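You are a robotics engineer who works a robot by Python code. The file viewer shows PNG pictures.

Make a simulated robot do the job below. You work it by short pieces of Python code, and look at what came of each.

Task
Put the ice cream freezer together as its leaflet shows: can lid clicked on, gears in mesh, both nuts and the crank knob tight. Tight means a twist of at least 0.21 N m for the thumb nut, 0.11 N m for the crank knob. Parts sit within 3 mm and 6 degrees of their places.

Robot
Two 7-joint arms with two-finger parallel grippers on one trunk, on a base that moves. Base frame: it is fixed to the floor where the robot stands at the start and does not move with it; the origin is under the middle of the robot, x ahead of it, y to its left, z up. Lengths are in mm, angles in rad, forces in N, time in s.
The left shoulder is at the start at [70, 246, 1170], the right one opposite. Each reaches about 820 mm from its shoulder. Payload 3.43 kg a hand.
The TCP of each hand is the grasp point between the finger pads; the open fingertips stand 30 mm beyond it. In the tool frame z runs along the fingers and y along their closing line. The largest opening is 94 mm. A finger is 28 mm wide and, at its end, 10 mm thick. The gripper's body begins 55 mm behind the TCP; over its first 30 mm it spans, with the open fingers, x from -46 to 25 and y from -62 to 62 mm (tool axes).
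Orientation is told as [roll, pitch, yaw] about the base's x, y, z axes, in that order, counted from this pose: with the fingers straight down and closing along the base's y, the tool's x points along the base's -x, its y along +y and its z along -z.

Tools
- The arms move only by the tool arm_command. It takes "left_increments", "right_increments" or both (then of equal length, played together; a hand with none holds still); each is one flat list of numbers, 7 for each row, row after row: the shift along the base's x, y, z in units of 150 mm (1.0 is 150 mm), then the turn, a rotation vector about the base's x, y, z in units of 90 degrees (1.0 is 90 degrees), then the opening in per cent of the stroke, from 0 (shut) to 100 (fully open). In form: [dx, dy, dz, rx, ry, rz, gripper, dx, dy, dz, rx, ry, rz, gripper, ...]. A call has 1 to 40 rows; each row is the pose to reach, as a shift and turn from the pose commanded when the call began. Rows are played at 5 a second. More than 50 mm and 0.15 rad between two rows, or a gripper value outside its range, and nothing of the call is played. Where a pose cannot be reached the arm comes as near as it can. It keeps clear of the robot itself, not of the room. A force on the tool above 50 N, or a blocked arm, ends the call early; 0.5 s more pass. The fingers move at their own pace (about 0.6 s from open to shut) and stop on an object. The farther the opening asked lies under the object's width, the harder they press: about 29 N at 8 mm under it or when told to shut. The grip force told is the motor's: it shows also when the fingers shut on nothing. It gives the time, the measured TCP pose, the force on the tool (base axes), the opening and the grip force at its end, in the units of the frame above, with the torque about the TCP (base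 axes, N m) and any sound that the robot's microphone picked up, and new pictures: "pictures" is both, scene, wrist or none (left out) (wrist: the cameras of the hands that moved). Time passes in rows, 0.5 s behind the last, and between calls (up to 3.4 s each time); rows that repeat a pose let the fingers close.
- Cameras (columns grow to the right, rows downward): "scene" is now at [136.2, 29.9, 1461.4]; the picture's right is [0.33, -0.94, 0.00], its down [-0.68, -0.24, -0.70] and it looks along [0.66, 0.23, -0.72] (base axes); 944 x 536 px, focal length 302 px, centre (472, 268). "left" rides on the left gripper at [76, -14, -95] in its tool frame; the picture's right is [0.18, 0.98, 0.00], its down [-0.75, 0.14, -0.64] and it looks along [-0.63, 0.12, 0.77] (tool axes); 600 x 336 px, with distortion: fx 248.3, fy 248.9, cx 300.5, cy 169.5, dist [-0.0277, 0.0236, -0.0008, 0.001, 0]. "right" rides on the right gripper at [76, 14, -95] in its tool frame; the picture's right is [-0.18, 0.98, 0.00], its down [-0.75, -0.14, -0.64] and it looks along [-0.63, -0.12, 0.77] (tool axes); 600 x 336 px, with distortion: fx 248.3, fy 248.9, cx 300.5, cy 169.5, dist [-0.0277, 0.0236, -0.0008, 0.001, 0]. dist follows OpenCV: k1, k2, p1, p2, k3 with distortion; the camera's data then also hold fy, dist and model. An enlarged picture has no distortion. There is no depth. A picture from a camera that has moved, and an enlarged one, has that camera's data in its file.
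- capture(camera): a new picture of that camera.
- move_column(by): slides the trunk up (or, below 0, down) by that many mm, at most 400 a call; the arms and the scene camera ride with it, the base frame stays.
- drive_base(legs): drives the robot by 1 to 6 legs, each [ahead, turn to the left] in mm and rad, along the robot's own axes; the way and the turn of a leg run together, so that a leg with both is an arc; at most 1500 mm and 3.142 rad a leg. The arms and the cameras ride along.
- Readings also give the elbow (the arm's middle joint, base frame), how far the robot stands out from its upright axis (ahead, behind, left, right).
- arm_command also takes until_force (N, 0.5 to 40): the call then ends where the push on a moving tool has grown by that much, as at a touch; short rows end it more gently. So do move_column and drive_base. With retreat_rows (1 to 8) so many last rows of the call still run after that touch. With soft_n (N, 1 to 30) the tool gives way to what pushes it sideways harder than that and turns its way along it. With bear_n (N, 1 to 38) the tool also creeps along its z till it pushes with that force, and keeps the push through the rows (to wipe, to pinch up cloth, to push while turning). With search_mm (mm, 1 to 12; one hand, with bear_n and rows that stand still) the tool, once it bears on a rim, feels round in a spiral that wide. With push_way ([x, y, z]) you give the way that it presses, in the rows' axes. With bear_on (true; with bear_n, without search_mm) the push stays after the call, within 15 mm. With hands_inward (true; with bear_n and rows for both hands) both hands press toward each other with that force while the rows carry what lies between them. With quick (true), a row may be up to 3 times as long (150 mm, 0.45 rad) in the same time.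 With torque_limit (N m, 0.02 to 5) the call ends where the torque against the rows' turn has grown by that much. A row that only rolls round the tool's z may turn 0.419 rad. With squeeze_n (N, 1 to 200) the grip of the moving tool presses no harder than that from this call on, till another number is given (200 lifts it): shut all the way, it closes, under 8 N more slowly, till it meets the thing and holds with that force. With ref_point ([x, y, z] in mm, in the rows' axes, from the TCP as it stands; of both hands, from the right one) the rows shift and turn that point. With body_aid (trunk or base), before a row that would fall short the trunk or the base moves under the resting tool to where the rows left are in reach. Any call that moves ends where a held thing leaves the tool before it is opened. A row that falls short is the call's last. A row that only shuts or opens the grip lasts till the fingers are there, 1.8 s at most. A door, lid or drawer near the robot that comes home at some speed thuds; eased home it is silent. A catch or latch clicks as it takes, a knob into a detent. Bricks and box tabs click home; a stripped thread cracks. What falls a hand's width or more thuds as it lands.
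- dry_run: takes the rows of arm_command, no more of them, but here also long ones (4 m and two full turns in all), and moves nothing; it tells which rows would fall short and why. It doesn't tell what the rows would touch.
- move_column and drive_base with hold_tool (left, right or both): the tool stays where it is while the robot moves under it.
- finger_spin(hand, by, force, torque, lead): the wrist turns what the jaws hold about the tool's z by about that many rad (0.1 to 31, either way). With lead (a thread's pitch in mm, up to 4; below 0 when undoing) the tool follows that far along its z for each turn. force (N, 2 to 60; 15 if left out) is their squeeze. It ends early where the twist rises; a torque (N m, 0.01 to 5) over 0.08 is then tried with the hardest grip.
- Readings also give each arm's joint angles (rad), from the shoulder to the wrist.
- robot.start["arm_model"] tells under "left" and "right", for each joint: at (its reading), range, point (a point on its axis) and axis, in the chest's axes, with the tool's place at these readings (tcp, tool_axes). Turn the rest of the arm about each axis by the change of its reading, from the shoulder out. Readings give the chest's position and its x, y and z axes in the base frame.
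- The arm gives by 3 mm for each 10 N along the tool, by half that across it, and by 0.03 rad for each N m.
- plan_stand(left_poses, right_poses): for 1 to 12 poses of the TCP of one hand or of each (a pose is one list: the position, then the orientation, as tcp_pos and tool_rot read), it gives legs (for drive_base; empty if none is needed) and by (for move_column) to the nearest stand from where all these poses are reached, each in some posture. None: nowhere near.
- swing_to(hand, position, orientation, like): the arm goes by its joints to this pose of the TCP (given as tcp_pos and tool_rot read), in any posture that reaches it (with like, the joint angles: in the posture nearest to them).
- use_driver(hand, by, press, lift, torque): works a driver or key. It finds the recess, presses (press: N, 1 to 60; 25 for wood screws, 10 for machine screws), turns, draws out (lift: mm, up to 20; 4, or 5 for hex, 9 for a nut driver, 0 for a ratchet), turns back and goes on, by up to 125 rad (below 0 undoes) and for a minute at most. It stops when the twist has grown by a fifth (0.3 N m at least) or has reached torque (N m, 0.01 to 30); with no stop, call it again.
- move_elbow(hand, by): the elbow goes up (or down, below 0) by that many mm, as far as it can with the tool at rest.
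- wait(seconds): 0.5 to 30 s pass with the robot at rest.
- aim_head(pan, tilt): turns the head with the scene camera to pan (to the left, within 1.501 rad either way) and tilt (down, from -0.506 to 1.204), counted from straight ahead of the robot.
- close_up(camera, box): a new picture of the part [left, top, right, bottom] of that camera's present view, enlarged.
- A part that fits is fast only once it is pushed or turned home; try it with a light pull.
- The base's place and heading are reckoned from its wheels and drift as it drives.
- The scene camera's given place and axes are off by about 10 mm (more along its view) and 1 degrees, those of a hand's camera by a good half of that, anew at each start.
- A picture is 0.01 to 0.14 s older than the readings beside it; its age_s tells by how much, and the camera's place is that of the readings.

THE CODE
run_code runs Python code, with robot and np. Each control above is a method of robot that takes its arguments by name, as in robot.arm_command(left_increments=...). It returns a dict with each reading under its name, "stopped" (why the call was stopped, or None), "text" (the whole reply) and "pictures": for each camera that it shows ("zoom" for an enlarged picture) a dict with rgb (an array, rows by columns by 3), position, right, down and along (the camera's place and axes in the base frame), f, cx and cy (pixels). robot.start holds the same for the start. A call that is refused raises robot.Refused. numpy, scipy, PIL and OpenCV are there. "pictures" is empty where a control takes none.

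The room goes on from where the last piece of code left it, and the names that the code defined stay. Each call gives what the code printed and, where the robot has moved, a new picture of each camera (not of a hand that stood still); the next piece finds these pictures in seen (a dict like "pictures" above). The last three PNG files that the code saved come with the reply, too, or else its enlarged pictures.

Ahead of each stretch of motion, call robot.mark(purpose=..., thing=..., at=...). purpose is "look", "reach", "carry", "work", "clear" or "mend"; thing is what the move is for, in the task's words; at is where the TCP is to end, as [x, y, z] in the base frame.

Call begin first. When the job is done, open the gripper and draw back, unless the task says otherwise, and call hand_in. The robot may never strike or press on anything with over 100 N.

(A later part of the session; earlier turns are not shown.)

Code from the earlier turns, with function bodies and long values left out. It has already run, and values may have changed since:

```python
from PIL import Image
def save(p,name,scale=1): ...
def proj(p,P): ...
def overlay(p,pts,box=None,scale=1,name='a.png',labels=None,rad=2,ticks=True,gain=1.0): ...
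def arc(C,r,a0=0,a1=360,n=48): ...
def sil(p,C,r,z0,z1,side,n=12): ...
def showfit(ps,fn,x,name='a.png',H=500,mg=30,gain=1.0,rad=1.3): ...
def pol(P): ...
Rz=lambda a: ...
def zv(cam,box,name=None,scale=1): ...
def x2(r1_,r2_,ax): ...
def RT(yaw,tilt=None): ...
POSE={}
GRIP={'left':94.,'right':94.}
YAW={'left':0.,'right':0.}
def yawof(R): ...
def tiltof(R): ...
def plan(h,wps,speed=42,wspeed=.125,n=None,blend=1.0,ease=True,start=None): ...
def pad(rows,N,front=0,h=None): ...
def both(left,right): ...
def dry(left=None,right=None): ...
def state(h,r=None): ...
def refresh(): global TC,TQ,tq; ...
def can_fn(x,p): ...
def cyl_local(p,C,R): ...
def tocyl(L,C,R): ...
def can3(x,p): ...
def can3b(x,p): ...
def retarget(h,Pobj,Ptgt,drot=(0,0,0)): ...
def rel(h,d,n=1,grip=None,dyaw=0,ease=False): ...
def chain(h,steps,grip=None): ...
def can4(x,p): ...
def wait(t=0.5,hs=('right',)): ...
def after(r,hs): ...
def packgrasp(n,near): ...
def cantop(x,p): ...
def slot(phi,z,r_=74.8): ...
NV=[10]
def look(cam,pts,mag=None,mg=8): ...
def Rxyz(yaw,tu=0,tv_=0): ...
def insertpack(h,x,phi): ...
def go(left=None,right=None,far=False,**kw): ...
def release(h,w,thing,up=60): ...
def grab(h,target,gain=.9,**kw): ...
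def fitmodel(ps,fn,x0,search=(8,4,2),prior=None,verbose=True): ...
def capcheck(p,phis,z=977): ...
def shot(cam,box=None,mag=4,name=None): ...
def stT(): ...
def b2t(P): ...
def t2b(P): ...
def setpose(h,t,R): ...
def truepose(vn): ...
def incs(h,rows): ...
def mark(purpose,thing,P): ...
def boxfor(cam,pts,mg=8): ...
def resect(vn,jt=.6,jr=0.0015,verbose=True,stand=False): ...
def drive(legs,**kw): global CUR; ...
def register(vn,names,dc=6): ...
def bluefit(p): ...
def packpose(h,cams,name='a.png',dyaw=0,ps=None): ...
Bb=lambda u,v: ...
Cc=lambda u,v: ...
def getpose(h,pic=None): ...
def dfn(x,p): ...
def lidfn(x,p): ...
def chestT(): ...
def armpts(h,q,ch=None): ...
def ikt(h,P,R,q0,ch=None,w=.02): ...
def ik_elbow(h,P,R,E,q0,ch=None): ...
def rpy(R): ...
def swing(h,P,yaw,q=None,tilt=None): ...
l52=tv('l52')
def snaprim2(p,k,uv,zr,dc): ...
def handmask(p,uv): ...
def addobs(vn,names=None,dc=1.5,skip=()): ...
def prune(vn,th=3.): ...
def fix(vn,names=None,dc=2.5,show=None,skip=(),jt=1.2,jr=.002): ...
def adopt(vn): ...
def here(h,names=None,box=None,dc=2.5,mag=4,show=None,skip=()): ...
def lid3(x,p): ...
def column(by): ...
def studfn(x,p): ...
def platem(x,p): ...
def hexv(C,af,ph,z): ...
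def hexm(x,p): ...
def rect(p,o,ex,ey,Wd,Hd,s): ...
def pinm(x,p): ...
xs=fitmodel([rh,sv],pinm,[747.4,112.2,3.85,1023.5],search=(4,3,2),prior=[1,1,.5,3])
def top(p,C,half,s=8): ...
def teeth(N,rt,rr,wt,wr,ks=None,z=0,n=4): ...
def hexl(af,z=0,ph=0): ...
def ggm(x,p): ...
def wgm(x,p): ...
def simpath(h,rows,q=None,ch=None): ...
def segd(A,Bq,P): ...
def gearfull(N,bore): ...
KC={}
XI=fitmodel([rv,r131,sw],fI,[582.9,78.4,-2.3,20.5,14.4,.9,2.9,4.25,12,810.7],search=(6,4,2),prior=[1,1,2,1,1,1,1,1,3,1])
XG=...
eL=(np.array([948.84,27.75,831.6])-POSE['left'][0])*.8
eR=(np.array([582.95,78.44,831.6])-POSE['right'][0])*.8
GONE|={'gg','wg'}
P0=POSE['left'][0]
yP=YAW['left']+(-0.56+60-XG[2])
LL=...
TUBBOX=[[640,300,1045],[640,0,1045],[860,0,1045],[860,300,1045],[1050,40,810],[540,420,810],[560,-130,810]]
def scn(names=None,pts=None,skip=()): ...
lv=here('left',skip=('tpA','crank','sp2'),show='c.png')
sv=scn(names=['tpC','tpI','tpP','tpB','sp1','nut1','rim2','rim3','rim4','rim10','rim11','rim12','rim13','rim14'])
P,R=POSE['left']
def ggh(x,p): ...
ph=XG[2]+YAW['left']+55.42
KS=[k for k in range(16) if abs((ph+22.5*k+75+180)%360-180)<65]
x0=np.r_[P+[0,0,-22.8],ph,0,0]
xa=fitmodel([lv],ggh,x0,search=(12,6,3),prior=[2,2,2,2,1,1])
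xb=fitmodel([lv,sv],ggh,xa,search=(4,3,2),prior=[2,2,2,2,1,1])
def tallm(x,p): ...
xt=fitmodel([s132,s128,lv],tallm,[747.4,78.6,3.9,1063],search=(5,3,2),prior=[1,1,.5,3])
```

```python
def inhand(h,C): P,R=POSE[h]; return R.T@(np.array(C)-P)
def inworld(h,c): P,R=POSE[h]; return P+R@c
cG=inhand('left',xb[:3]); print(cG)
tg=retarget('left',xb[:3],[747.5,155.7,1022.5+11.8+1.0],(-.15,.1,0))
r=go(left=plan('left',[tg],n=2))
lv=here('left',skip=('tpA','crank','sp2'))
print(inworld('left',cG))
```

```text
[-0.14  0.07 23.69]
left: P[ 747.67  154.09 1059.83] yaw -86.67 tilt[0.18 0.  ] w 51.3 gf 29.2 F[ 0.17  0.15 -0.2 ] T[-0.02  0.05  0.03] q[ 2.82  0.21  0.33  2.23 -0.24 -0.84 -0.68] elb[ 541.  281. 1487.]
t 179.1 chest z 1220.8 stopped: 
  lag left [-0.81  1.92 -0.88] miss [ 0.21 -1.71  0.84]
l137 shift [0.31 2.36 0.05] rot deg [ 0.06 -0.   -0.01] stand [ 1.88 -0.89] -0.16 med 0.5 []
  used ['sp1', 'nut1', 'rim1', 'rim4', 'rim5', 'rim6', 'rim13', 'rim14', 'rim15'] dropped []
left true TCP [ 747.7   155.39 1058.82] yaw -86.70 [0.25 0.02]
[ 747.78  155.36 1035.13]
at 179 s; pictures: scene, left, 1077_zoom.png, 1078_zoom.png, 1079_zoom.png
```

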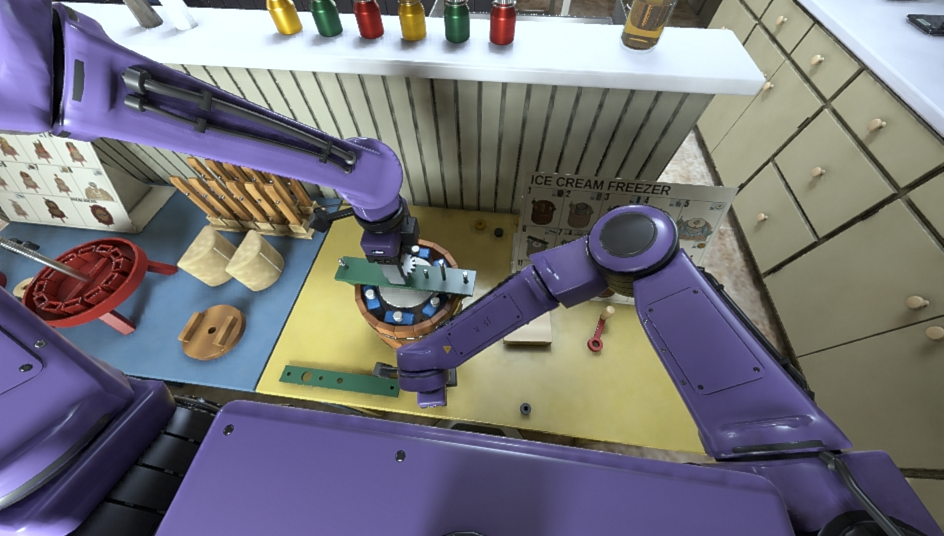

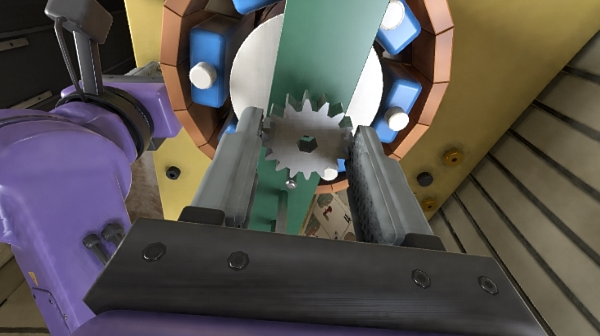

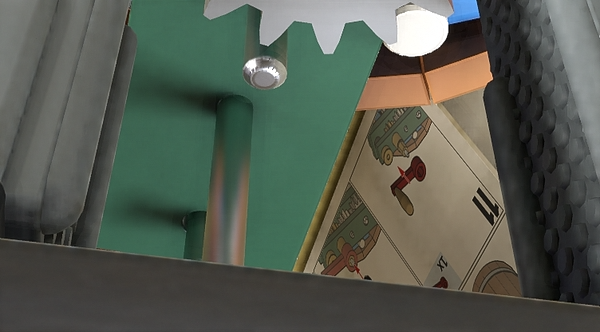

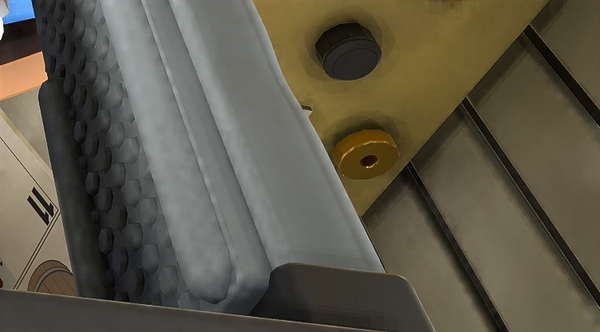

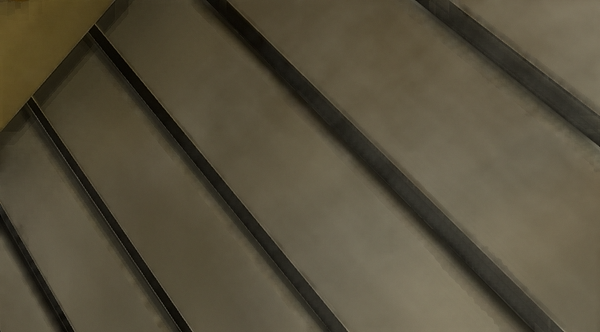

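```python
def down(h,dzs,dxy=(0,0),**kw):
    P,R=POSE[h]; k=np.r_[P,YAW[h],tiltof(R),GRIP[h]]; k[:2]+=dxy
    return go(**{h:np.array([k-np.r_[0,0,dz,0,0,0,0,0] for dz in dzs])},**kw)
r=down('left',(1.5,3.5,6,10,15,20,23,25,27),(-.15,.2),until_force=6)
lv=here('left',skip=('tpA','crank','sp2')); print(inworld('left',cG))
overlay(lv,[],[900,250,1550,980],1,'a.png',gain=1.2)
```

```text
left: P[ 749.55  155.42 1033.91] yaw -86.63 tilt[ 0.09 -0.06] w 51.3 gf 29.4 F[0.66 1.14 3.9 ] T[-0.05  0.05  0.  ] q[ 2.76  0.18  0.32  2.23 -0.29 -0.75 -0.7 ] elb[ 558.  276. 1478.]
t 181.2 chest z 1221.5 stopped: 
  lag left [1.19 1.75 1.21] miss [ 2.   -0.17  2.09]
l138 shift [-0.62  1.4   0.46] rot deg [ 0.02 -0.02 -0.11] stand [ 1.88 -0.89] -0.16 med 0.49 []
  used ['sp1', 'nut1', 'rim1', 'rim4', 'rim5', 'rim6', 'rim13', 'rim14', 'rim15'] dropped []
left true TCP [ 748.71  154.97 1034.31] yaw -86.74 [ 0.12 -0.04]
[ 748.81  154.88 1010.63]
at 181 s; pictures: scene, left, a.png
```

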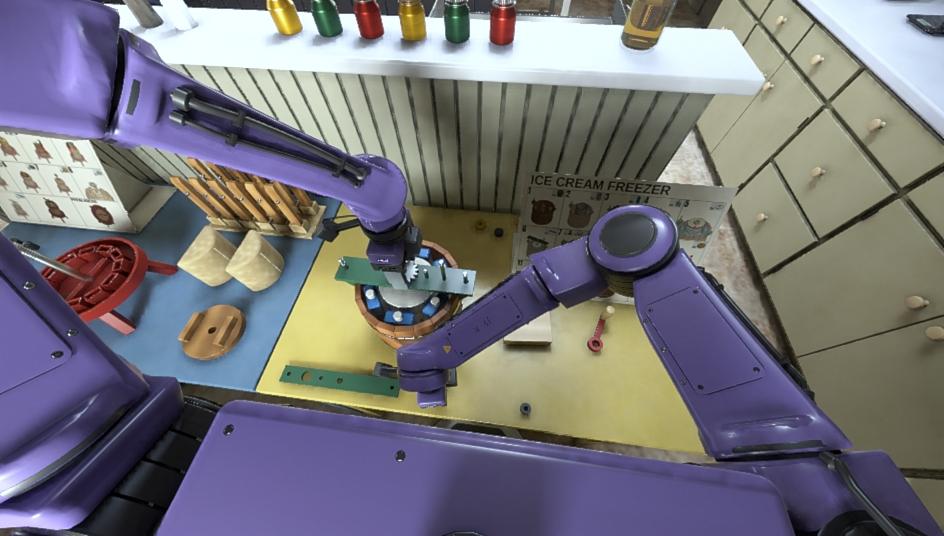

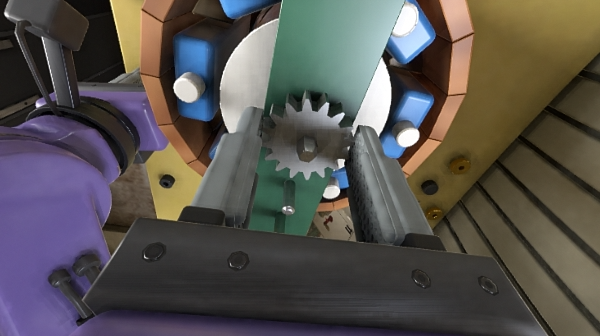

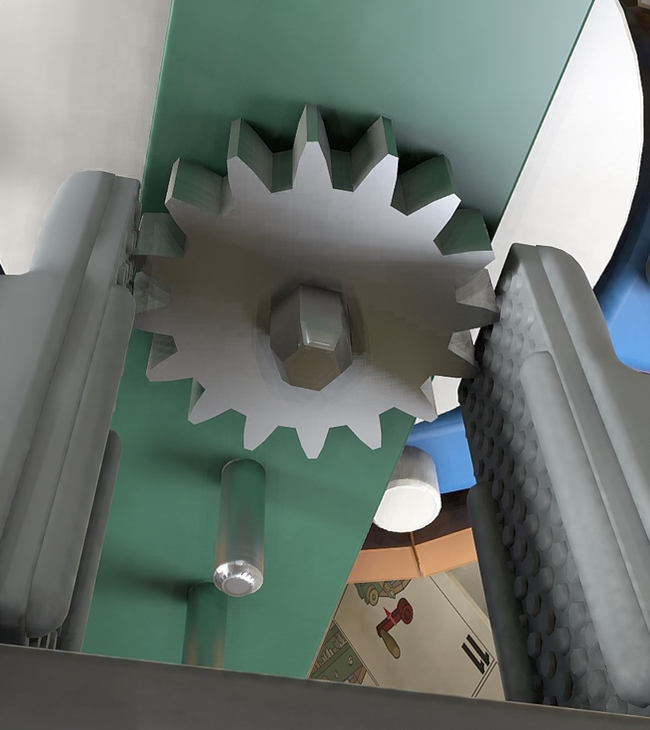

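```python
mark('clear','big gear',(800,330,1110))
r=go(left=chain('left',[([-1.5,0.2,.3],1),([0,0,0],1),([0,0,0],1,0,62)]))
lv=here('left',skip=('tpA','crank','sp2'))
xG=fitmodel([lv],lambda x,p:tocyl(teeth(16,*XG[3:7],n=5),np.array([x[0],x[1],1010.5]),Rxyz(x[2])),[747.6,155.2,59.5],search=(10,5,3),prior=[2,2,3])
def meshphase(C1,N1,ph1,C2,N2):
    """tooth angle (deg, mod pitch) for gear 2 that centres it in gear 1's gaps"""
    a=np.degrees(np.arctan2(C2[1]-C1[1],C2[0]-C1[0])); p1=360/N1; d=(ph1-a+p1/2)%p1-p1/2
    return (a+180-d*N1/N2+180/N2)%(360/N2)
phI=meshphase(xG,16,xG[2],xs,12); dI=(phI-XI[2]+15)%30-15; print(phI,dI)
yPI=YAW['right']+dI
P0=POSE['left'][0]; P1=POSE['right'][0]
LL=plan('left',[(P0+[0,0,45],None,62),((770,250,1110),-95,62),((790,330,1120),-100,62)],blend=.7)
RR=plan('right',[(P1+[0,0,80],None,0),((590,90,1050),yPI,0),((670,118,1078),yPI,0),((740,113,1076),yPI,0),((747.4,112.2,1065),yPI,0)],blend=.7)
dry(left=LL,right=RR); print(RR[:,:4].round()); print(LL[:,:4].round())
overlay(lv,[],[900,250,1550,980],1,'a.png',gain=1.2)
```

```text
left: P[ 747.5   155.86 1031.89] yaw -86.63 tilt[ 0.14 -0.01] w 62.3 gf 0.0 F[ 0.75 -0.29  0.2 ] T[-0.02 -0.02  0.01] q[ 2.75  0.18  0.31  2.24 -0.29 -0.74 -0.69] elb[ 562.  274. 1475.]
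t 182.1 chest z 1221.3 stopped:  left_mean force: [0.47, 0.19, 1.92] right_mean force: [-0.05, 0.06, 0.29]
  lag left [ 1.47  2.44 -1.5 ] miss [ 0.28  0.69 -2.72]
l139 shift [-0.58  0.18  0.45] rot deg [-0.02  0.01 -0.09] stand [ 1.88 -0.89] -0.16 med 0.38 []
  used ['nut1', 'rim1', 'rim4', 'rim6', 'rim13', 'rim14'] dropped ['rim5']
left true TCP [ 747.47  154.81 1032.06] yaw -86.72 [0.15 0.02]
[748.39 154.66  59.54] med res 0.49 n 205
22.460799708074674 -5.14986800620386
{'left': 12, 'right': 12} every row is in reach
[[ 583.   79.  846.  -77.]
 [ 583.   79.  872.  -77.]
 [ 583.   79.  910.  -77.]
 [ 585.   82.  947.  -78.]
 [ 587.   85.  985.  -80.]
 [ 589.   88. 1022.  -81.]
 [ 605.   95. 1053.  -82.]
 [ 638.  107. 1067.  -82.]
 [ 673.  115. 1076.  -82.]
 [ 710.  115. 1077.  -82.]
 [ 736.  113. 1071.  -82.]
 [ 747.  112. 1065.  -82.]]
[[ 747.  155. 1045.  -87.]
 [ 749.  160. 1070.  -87.]
 [ 756.  189. 1089.  -90.]
 [ 764.  223. 1101.  -93.]
 [ 772.  258. 1110.  -95.]
 [ 781.  293. 1115.  -98.]
 [ 787.  318. 1118.  -99.]
 [ 790.  330. 1120. -100.]]
at 182 s; pictures: scene, left, a.png
```

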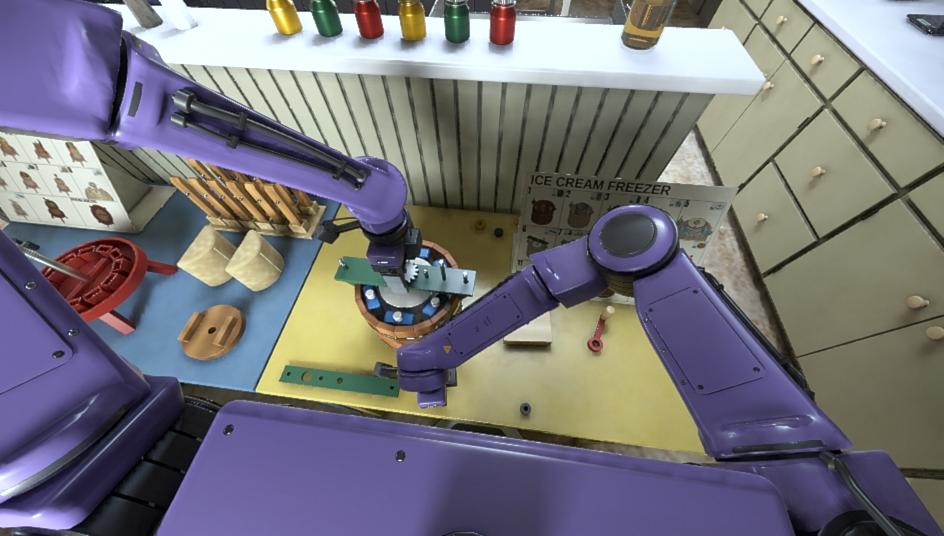

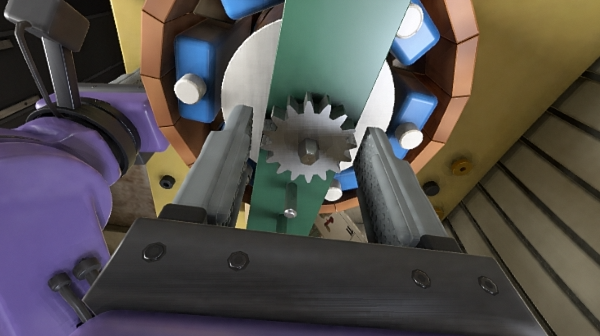

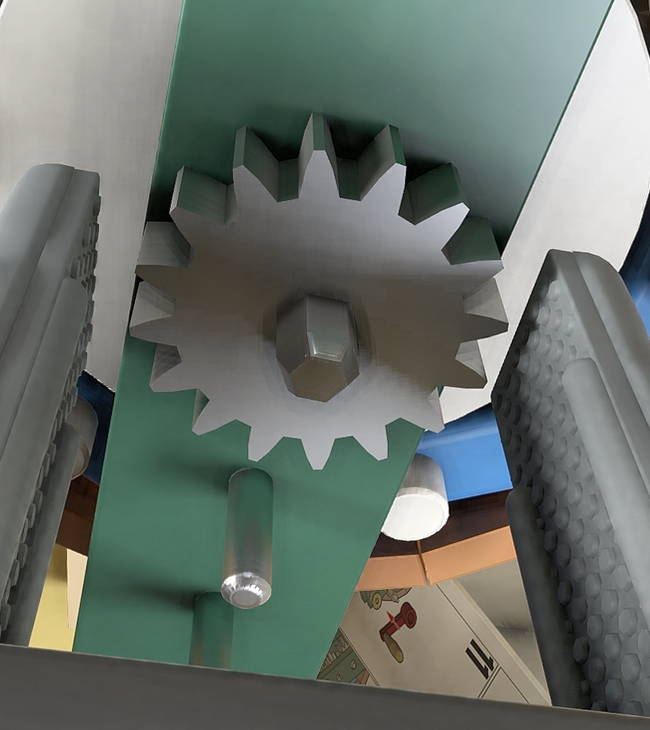

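```python
mark('carry','idler gear',(747.4,112.2,1033))
r=go(left=LL,right=RR,far=True)
rv=here('right',skip=('tpA','crank','sp2'),show='c.png')
sv=scn(names=['tpA','tpC','tpI','tpP','tpB','sp1','nut1','rim2','rim3','rim4','rim10','rim11','rim12','rim13','rim14','rim15','rim16'])
save(sv,'b.png')
P,R=POSE['right']
def wgh(x,p):
    C=np.array(x[:3]); Rm=Rxyz(*x[3:6]); ks=None if p['cam']!='scene' else KS
    return tocyl(teeth(12,*XI[3:7],ks=ks,n=5)+([arc([0,0,0],XI[7],0,350,24)] if p['cam']!='scene' else []),C,Rm)
ph=XI[2]+YAW['right']+77.12
KS=[k for k in range(12) if abs((ph+30*k+75+180)%360-180)<55]
xa=fitmodel([rv],wgh,np.r_[P+[0,0,-22.3],ph,0,0],search=(12,6,3),prior=[2,2,2,2,1,1])
xb=fitmodel([rv,sv],wgh,xa,search=(4,3,2),prior=[2,2,2,2,1,1])
showfit([rv,sv],wgh,xb,'a.png',600,mg=90,gain=1.0)
```

```text
left: P[ 790.08  331.43 1118.47] yaw -100.17 tilt[-0.1   0.41] w 62.3 gf 0.2 F[0.27 0.43 0.2 ] T[ 0.02 -0.01  0.  ] q[ 2.96  0.84  0.13  2.   -0.51 -1.45 -0.92] elb[ 488.  443. 1411.]
right: P[ 747.04  111.57 1064.68] yaw -82.43 tilt[ 0.08 -0.13] w 39.4 gf 28.6 F[-0.01 -0.85 -0.2 ] T[-0.01 -0.01 -0.03] q[ 1.9  -0.06  1.37  1.53  1.42  1.65 -0.67] elb[ 704. -214. 1312.]
t 185.2 chest z 1221.8 stopped: 
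  lag left [ 0.08  1.43 -1.53] miss [ 0.08  1.43 -1.53]
  lag right [-0.36 -0.63 -0.32] miss [-0.36 -0.63 -0.32]
r140 shift [ 0.15 -0.1   2.3 ] rot deg [0.08 0.03 0.01] stand [ 1.88 -0.89] -0.16 med 0.74 []
  used ['sp1', 'nut1', 'rim2', 'rim3', 'rim4', 'rim13', 'rim14', 'rim15', 'nut2'] dropped []
right true TCP [ 746.42  112.39 1066.15] yaw -82.39 [ 0.18 -0.13]
s141 shift [ 0.03  0.03 -0.31] rot deg [-0. -0.  0.] stand [ 1.88 -0.89] -0.16 med 0.37 []
  used ['tpA', 'tpC', 'tpI', 'tpP', 'tpB', 'sp1', 'nut1', 'rim2', 'rim10', 'rim11', 'rim12', 'rim13', 'rim14', 'rim15', 'rim16'] dropped []
[ 746.38  112.54 1043.97   -7.51   -0.09   -0.12] med res 0.29 n 177
[ 746.37  112.23 1043.54   -7.66   -0.05    0.12] med res 0.27 n 224
at 185 s; pictures: scene, right, left, c.png, b.png, a.png
```

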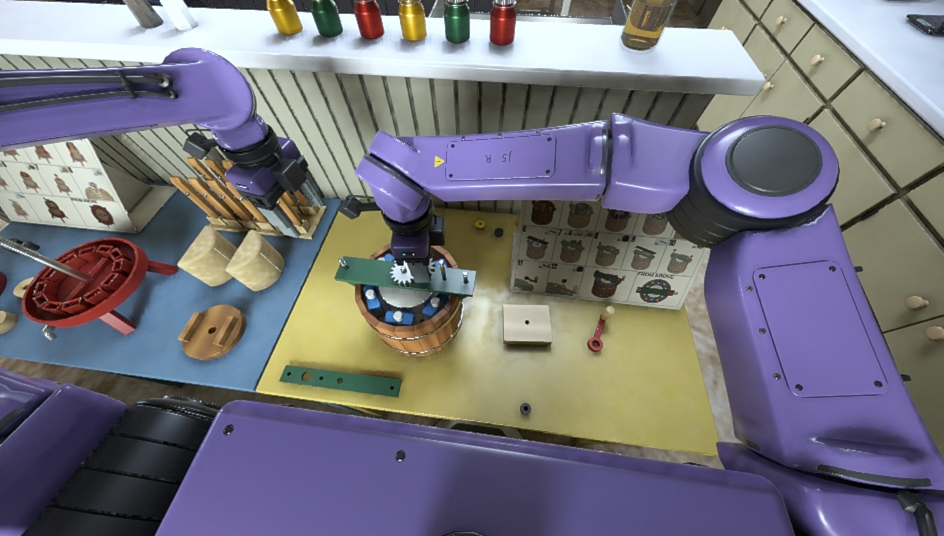

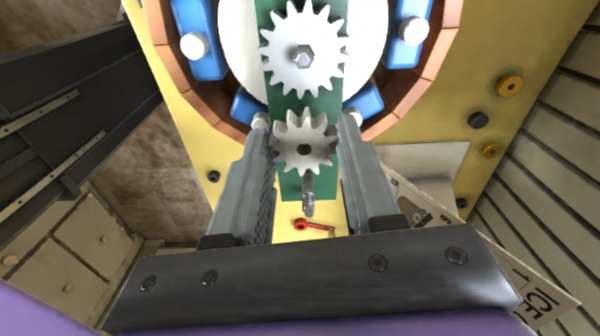

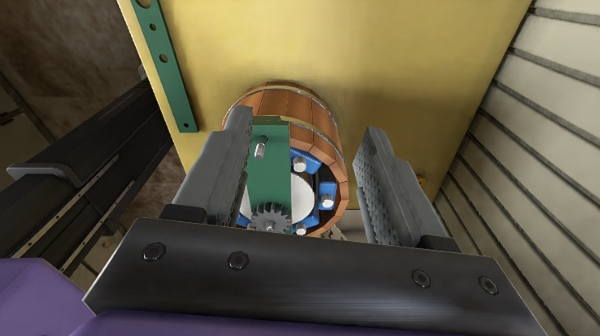

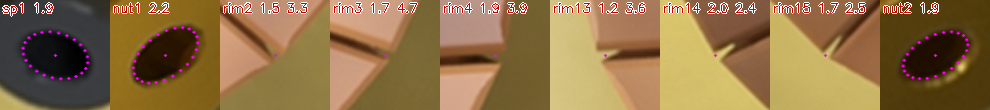

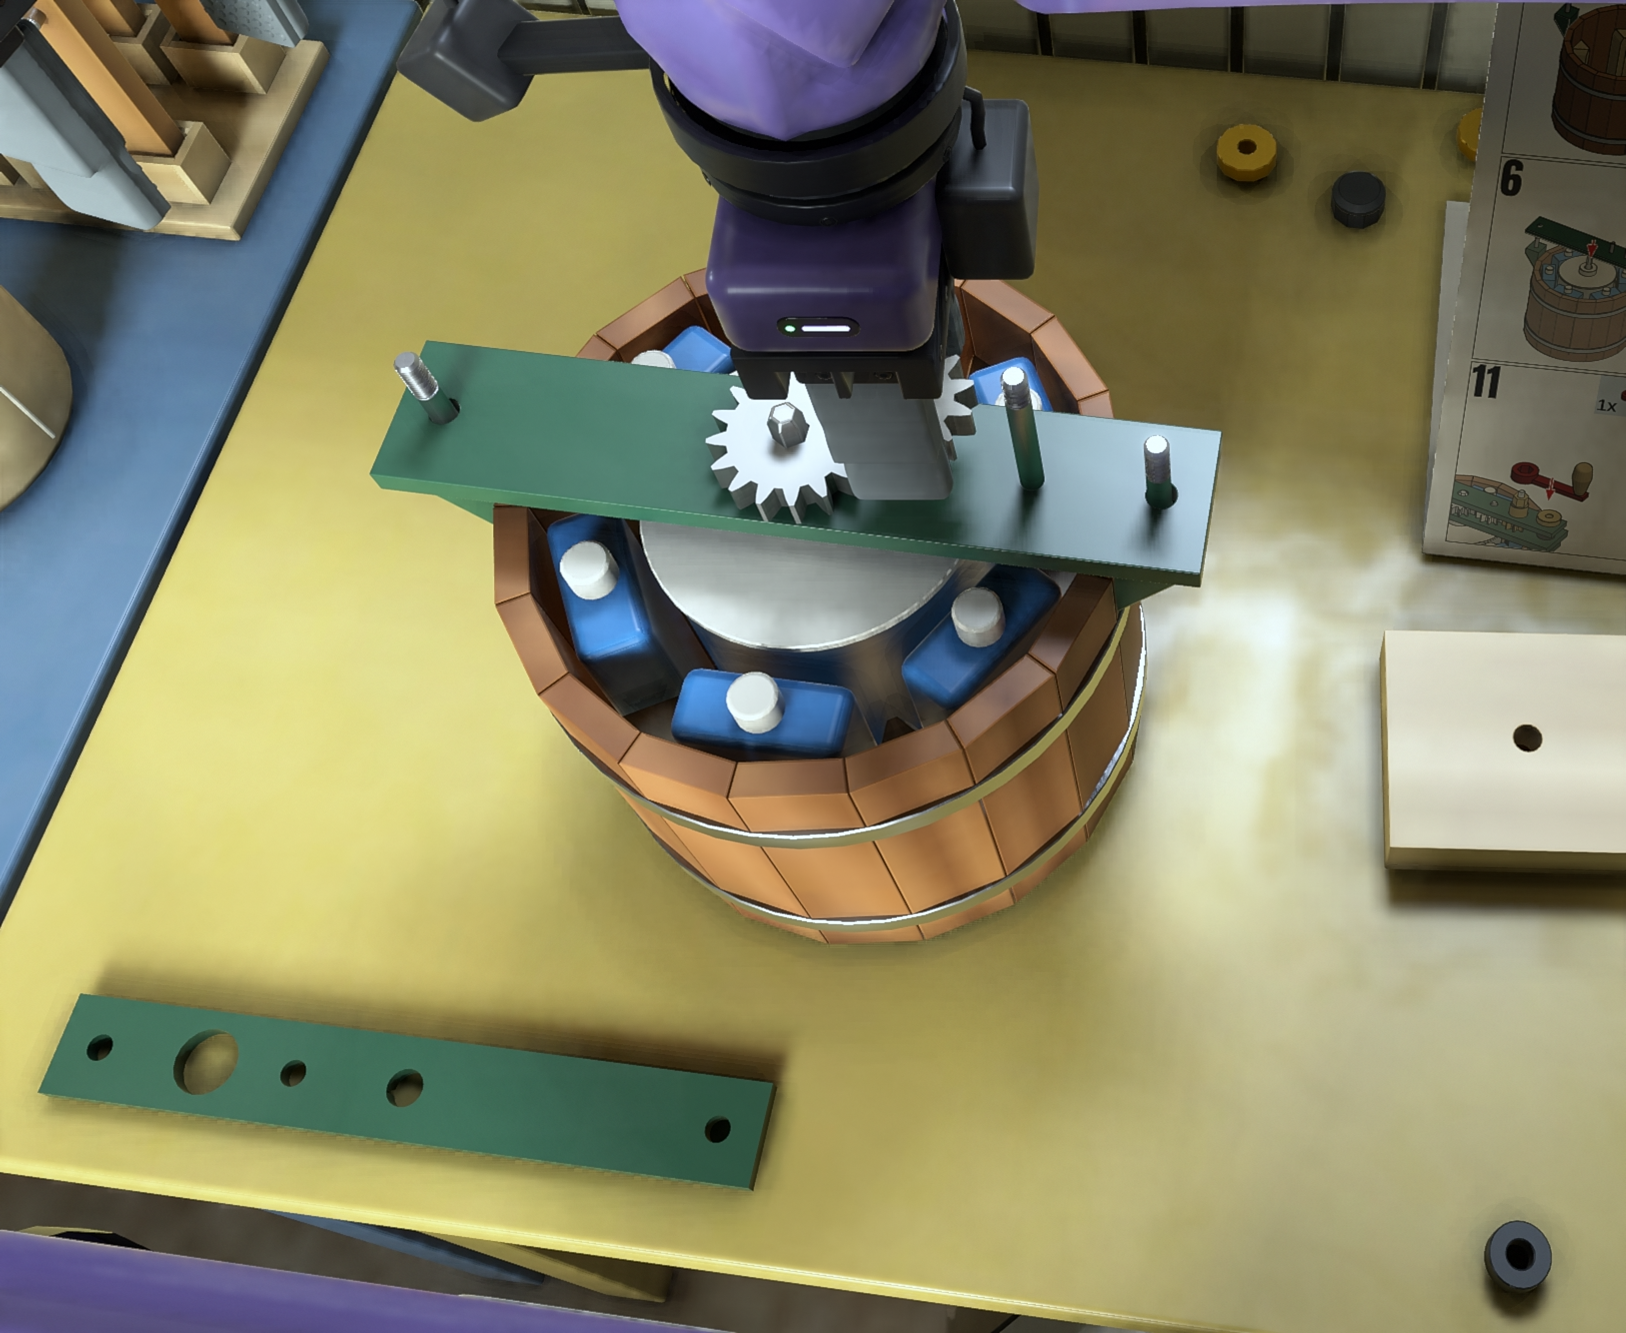

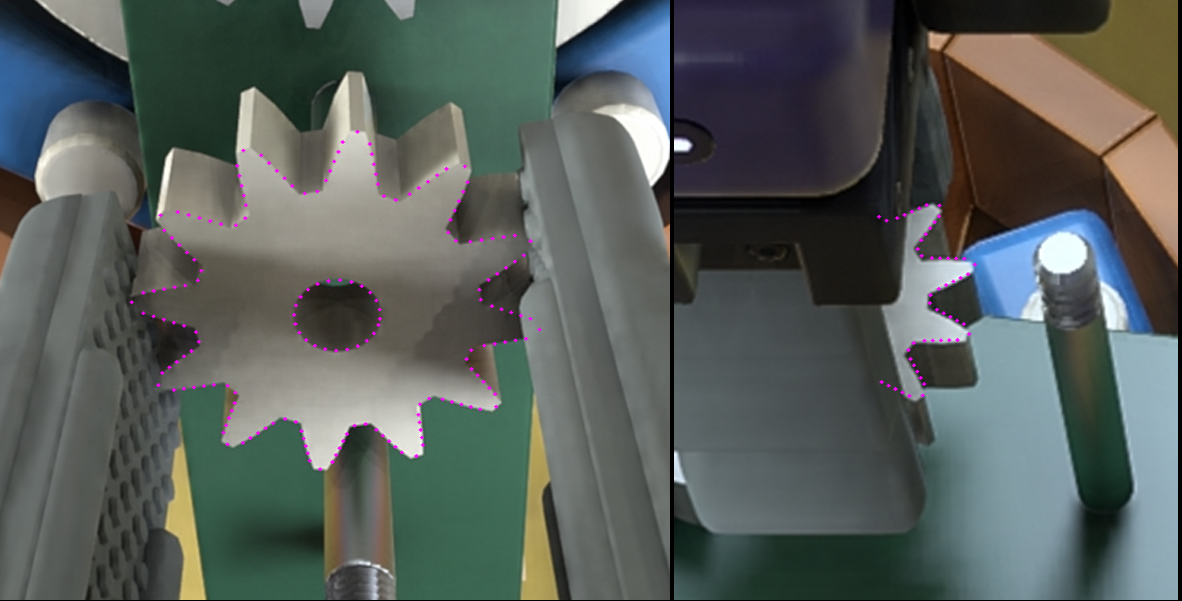

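```python
cI=inhand('right',xb[:3])
r=down('right',(2,5,7.5,10,14,18,21,24,28,31,33,35,36),(.9,0),until_force=5)
rv=here('right',skip=('tpA','crank','sp2')); print(inworld('right',cI))
overlay(rv,[],[900,100,1550,980],1,'a.png')
```

```text
right: P[ 746.58  113.51 1035.2 ] yaw -82.44 tilt[ 0.07 -0.17] w 39.4 gf 29.0 F[0.22 0.56 0.9 ] T[-0.01 -0.01  0.02] q[ 1.84 -0.07  1.33  1.53  1.39  1.59 -0.63] elb[ 708. -212. 1292.]
t 188.6 chest z 1221.7 stopped: stopped in row 13 (right hand): the force on the tool changed by as much as was asked; the commanded pose now 
r142 shift [ 0.91 -0.36 -0.97] rot deg [ 0.01 -0.03  0.04] stand [ 1.88 -0.89] -0.16 med 0.61 []
  used ['sp1', 'nut1', 'rim2', 'rim3', 'rim4', 'rim13', 'rim14', 'rim15', 'nut2'] dropped []
right true TCP [ 747.25  113.4  1032.79] yaw -82.37 [ 0.09 -0.2 ]
[ 747.22  113.21 1010.18]
at 189 s; pictures: scene, right, a.png
```

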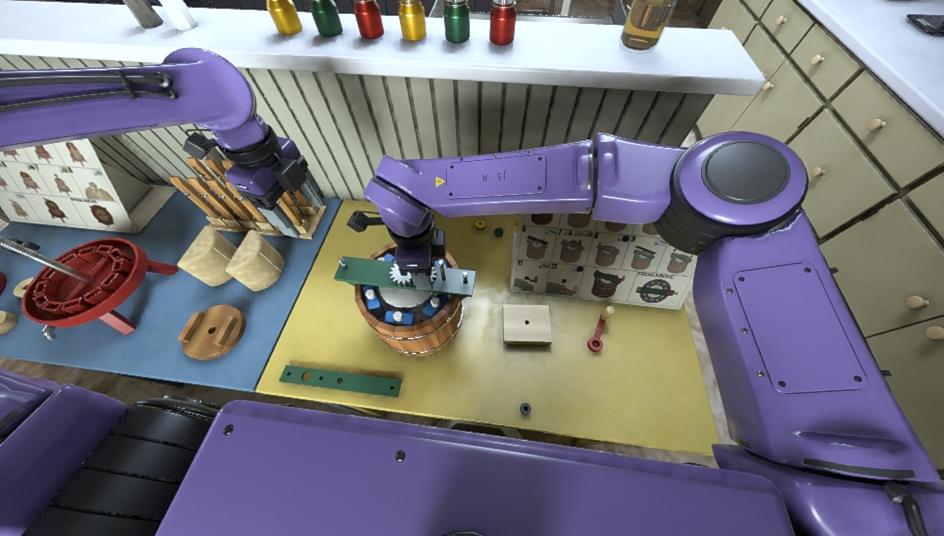

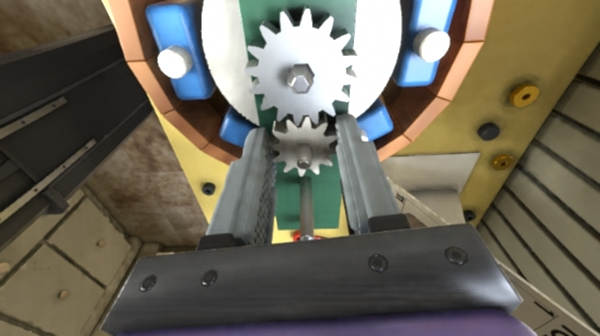

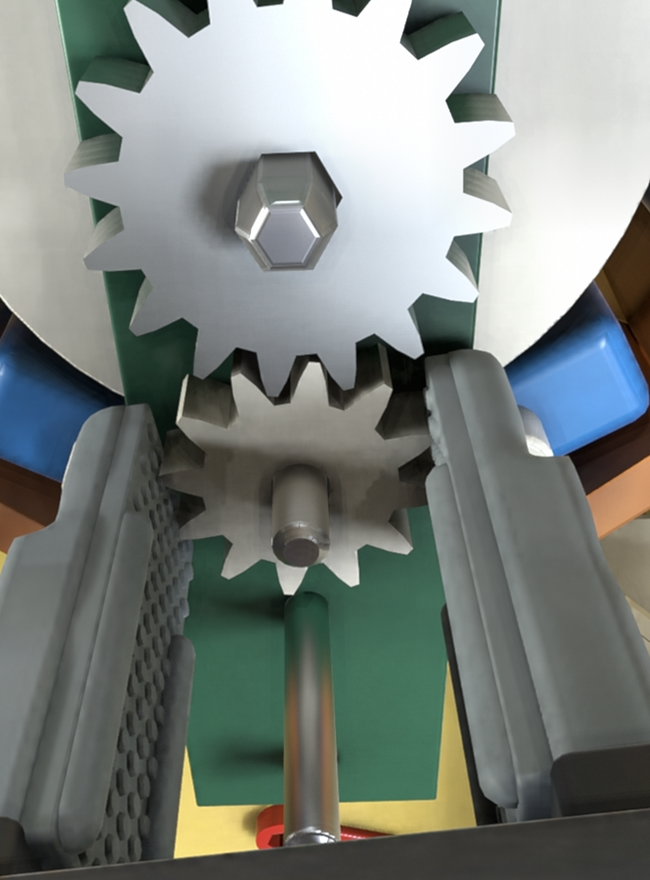

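```python
def lines3(L,n=40): return np.vstack([np.linspace(a,b,n) for a,b in L])
def envlines():
    L=[((990,-56,1063),(990,-477,1063)),((838,-56,804),(990,-56,1063)),((838,-477,804),(990,-477,1063)),((838,-56,802),(1029,-56,802)),((1029,-56,802),(1029,-477,802))]
    for v in(-134,-398): L+=[((1020,v,805),(1020-.305*198,v,1003))]
    L+=[((1120,300,799),(1120,-398,799)),((1120,-398,799),(1120,-398,1200)),((1057,300,1200),(1057,-422,1200)),((1100,300,799),(1100,-497,799))]
    return lines3(L)
def envshow(p,name,scale=1,gain=1.4,box=None):
    E=envlines(); ok=(E-p['position'])@p['along']>30; return overlay(p,proj(p,E[ok]),box,scale,name,rad=1.3,gain=gain)
envshow(l108,'a.png',.75); envshow(l52,'b.png',1.3); envshow(r123,'c.png',1.2,box=[1400,300,2363,987])
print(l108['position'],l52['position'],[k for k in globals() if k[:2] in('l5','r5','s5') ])
```

```text
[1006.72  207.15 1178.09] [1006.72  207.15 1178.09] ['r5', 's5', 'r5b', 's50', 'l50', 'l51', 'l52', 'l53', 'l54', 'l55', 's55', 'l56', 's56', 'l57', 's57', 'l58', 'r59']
at 189 s; pictures: a.png, b.png, c.png
```

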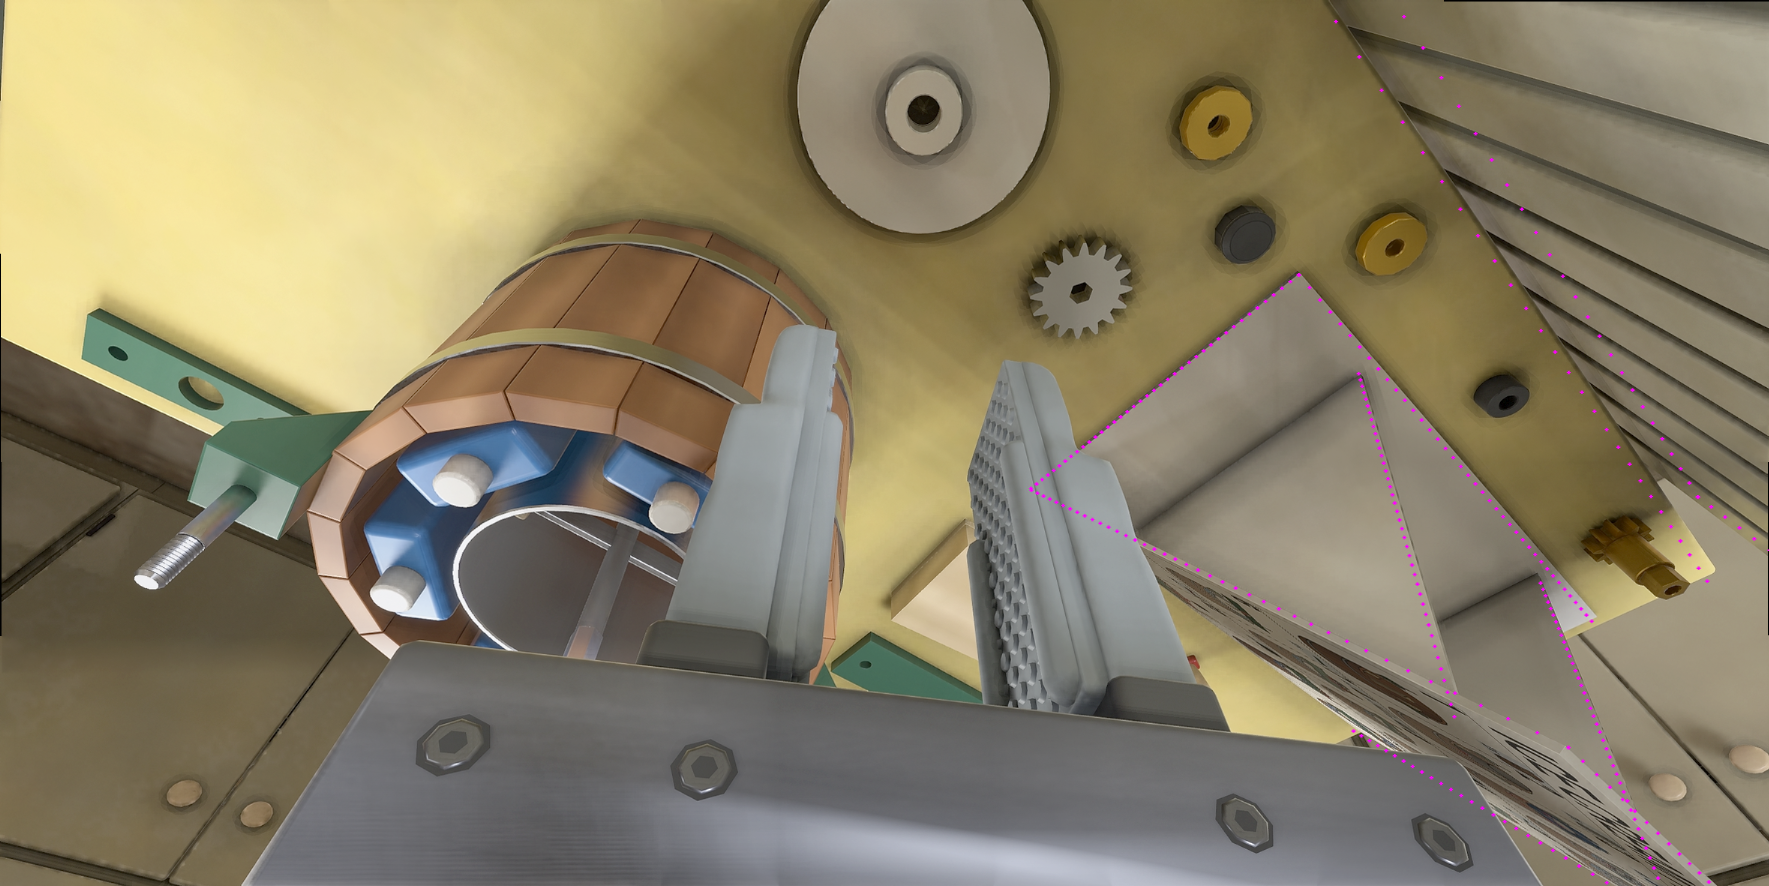

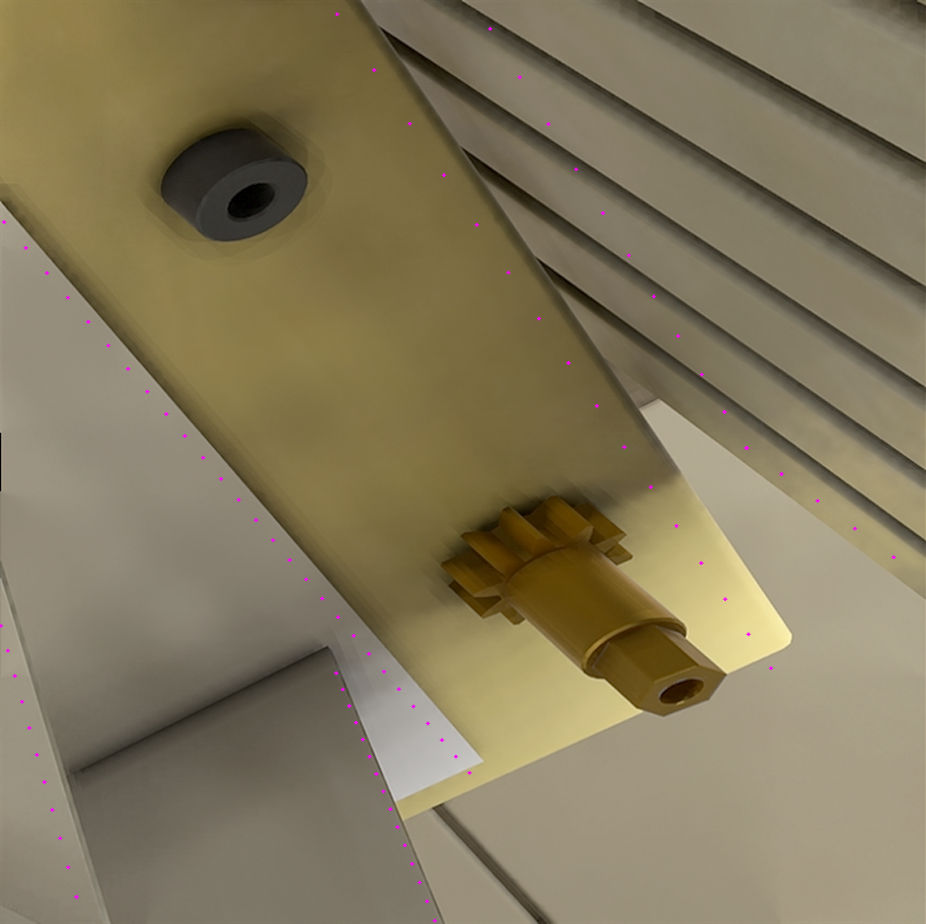

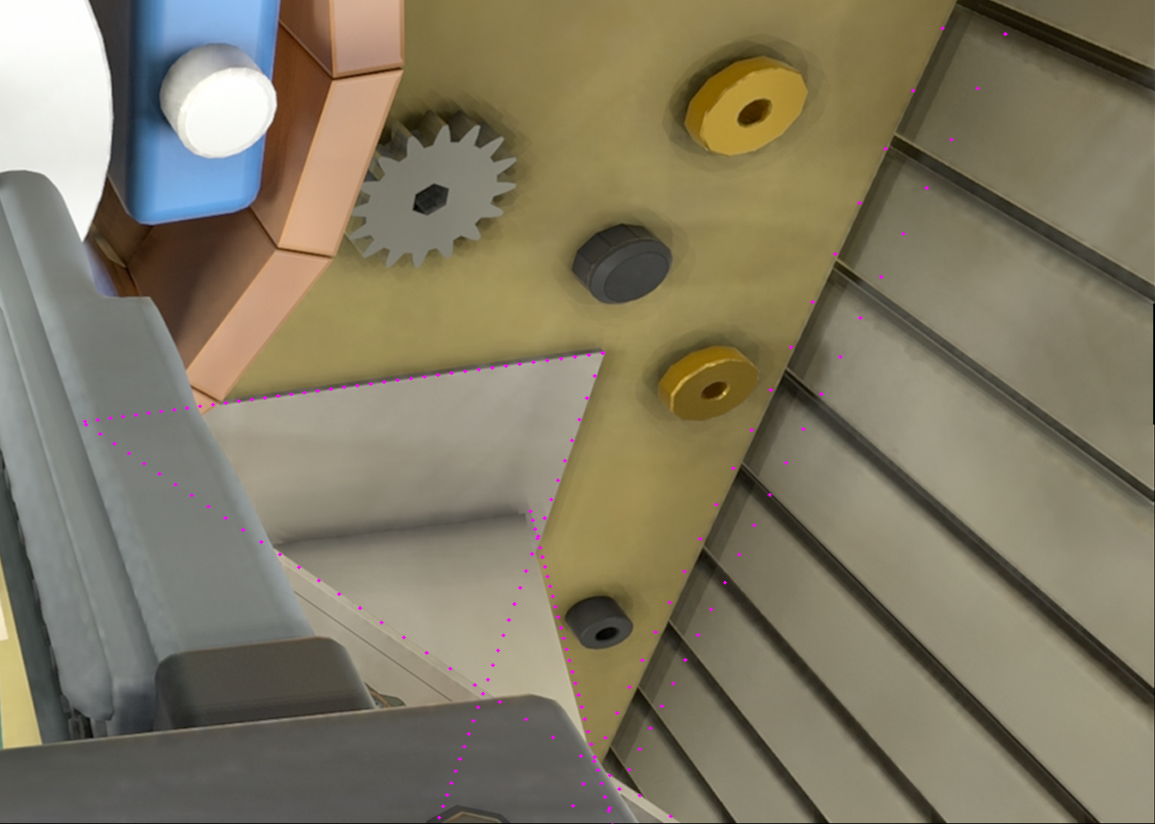

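```python
import scipy.ndimage as ndi
def wallprof(p,u,vs,zs):
    V,Z=np.meshgrid(vs,zs); Pp=np.stack([np.full(V.shape,u),V,Z],-1).reshape(-1,3); uv=proj(p,Pp); h,w=p['rgb'].shape[:2]
    ok=(uv[:,0]>2)&(uv[:,1]>2)&(uv[:,0]<w-3)&(uv[:,1]<h-3)&((Pp-p['position'])@p['along']>20)
    g=ndi.map_coordinates(p['rgb'].mean(2),[uv[:,1],uv[:,0]],order=1); g[~ok]=np.nan; g=np.nanmedian(g.reshape(V.shape),0); g=np.log(g+5); return g-ndi.median_filter(np.nan_to_num(g,nan=np.nanmean(g)),61)
vs=np.arange(-250,100,.5); zs=np.arange(830,900,4.)
import warnings; warnings.filterwarnings('ignore')
for u in range(1105,1140,3):
    a,b,c=[wallprof(p,u,vs,zs) for p in(l108,r123,l135)]
    f=lambda a,b:np.nansum(a*b)/np.sqrt(np.nansum(a*a)*np.nansum(b*b))
    print(u,round(f(a,b),2),round(f(a,c),2))
def pinion(x,p,full=True):
    # x: u,v,z0,yaw,tu,tv | sleeve r, sleeve top, hex af, top, hex phase
    C=np.array(x[:3]); Rm=Rxyz(*x[3:6]); q=cyl_local(p,C,Rm); rs,zs_,af,zt,hp=x[6:11]; e=q['position']; ea=np.degrees(np.arctan2(e[1],e[0]))
    key=(id(p),'pin')
    if key not in KC: KC[key]=[k for k in range(10) if abs((36*k-ea+180)%360-180)<110]
    L=teeth(10,17.6,11.45,.85,2.7,ks=KC[key],z=12,n=4)+[sil(q,[0,0],rs,16,zs_-2,s) for s in(-1,1)]+[arc([0,0,zs_],rs-.3,ea-100,ea+100,16),arc([0,0,zt],4.3,0,350,20)]+hexl(af,zt,hp)
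    return tocyl(L,C,Rm)
KC={}
xpn=np.array([1071.5,-390,799,10,0,0,11,34,14,48,0])
showfit([l52],pinion,xpn,'a.png',700,mg=40,gain=1.5)
```

```text
1105 0.0 0.01
1108 0.07 0.13
1111 0.42 0.37
1114 0.71 0.39
1117 0.02 0.02
1120 -0.03 -0.02
1123 -0.01 0.02
1126 -0.0 0.01
1129 -0.0 -0.01
1132 0.01 -0.0
1135 0.14 -0.01
1138 0.36 0.0
at 189 s; pictures: a.png
```

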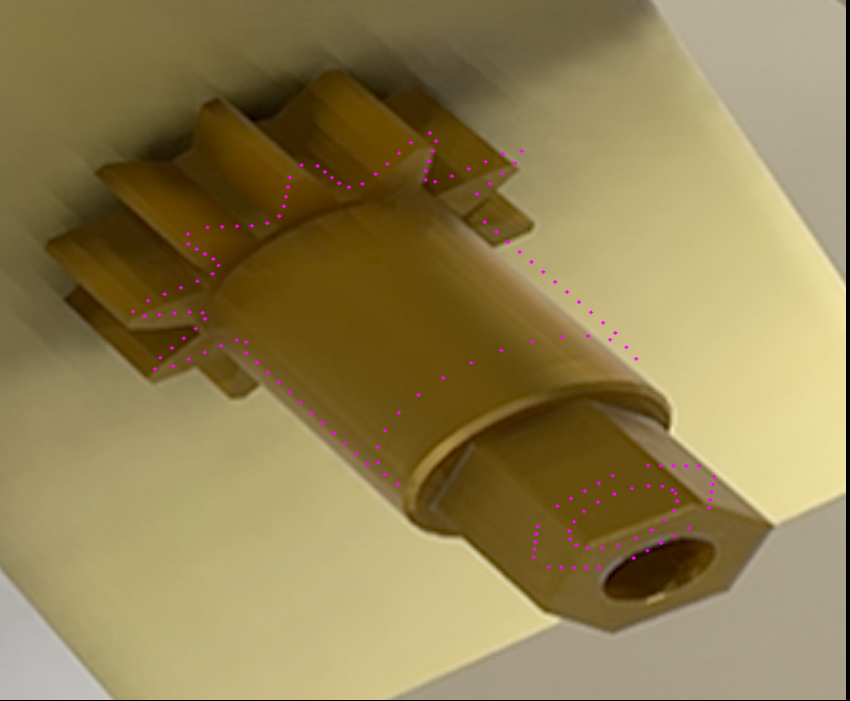

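```python
for v0,v1 in((-330,-200),(-200,-80),(-80,30),(30,140)):
    vs=np.arange(v0,v1,.5); res=[]
    for pa,pb in((l108,r123),(l108,l130),(l108,l135),(l108,r142)):
        us=np.arange(1107,1121,.5); sc=[]
        for u in us:
            a,b=[wallprof(p,u,vs,np.arange(815,900,4.)) for p in(pa,pb)]; sc.append(f(a,b))
        res.append((us[np.nanargmax(np.nan_to_num(sc))],round(np.nanmax(sc),2)))
    print(v0,v1,res)
KC={}
xpn=fitmodel([l52],pinion,[1071,-391,799,10,0,0,11,38.5,15,53,25],search=(10,6,3,2),prior=[2,2,.01,5,.01,.01,1,3,2,3,15])
showfit([l52],pinion,xpn,'a.png',700,mg=40,gain=1.5)
A=np.array([1113,150,1000.]); Image.fromarray(np.vstack([rect(p,A,np.array([0,-1.,0]),np.array([0,0,-1.]),600,210,2) for p in(l108,r123,l130)])).save('b.png')
```

```text
-330 -200 [(np.float64(1114.0), np.float64(0.95)), (np.float64(1107.0), np.float64(nan)), (np.float64(1116.0), np.float64(0.2)), (np.float64(1114.0), np.float64(0.69))]
-200 -80 [(np.float64(1113.0), np.float64(0.91)), (np.float64(1112.5), np.float64(0.16)), (np.float64(1112.5), np.float64(0.62)), (np.float64(1113.0), np.float64(0.9))]
-80 30 [(np.float64(1112.0), np.float64(0.91)), (np.float64(1112.0), np.float64(0.57)), (np.float64(1112.0), np.float64(0.92)), (np.float64(1112.0), np.float64(0.9))]
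30 140 [(np.float64(1107.5), np.float64(0.0)), (np.float64(1115.0), np.float64(0.13)), (np.float64(1114.0), np.float64(0.01)), (np.float64(1113.5), np.float64(0.01))]
[1070.45 -391.78  799.      9.27    0.      0.     10.86   39.22   15.92   52.93   39.24] med res 0.23 n 153
at 189 s; pictures: a.png, b.png
```

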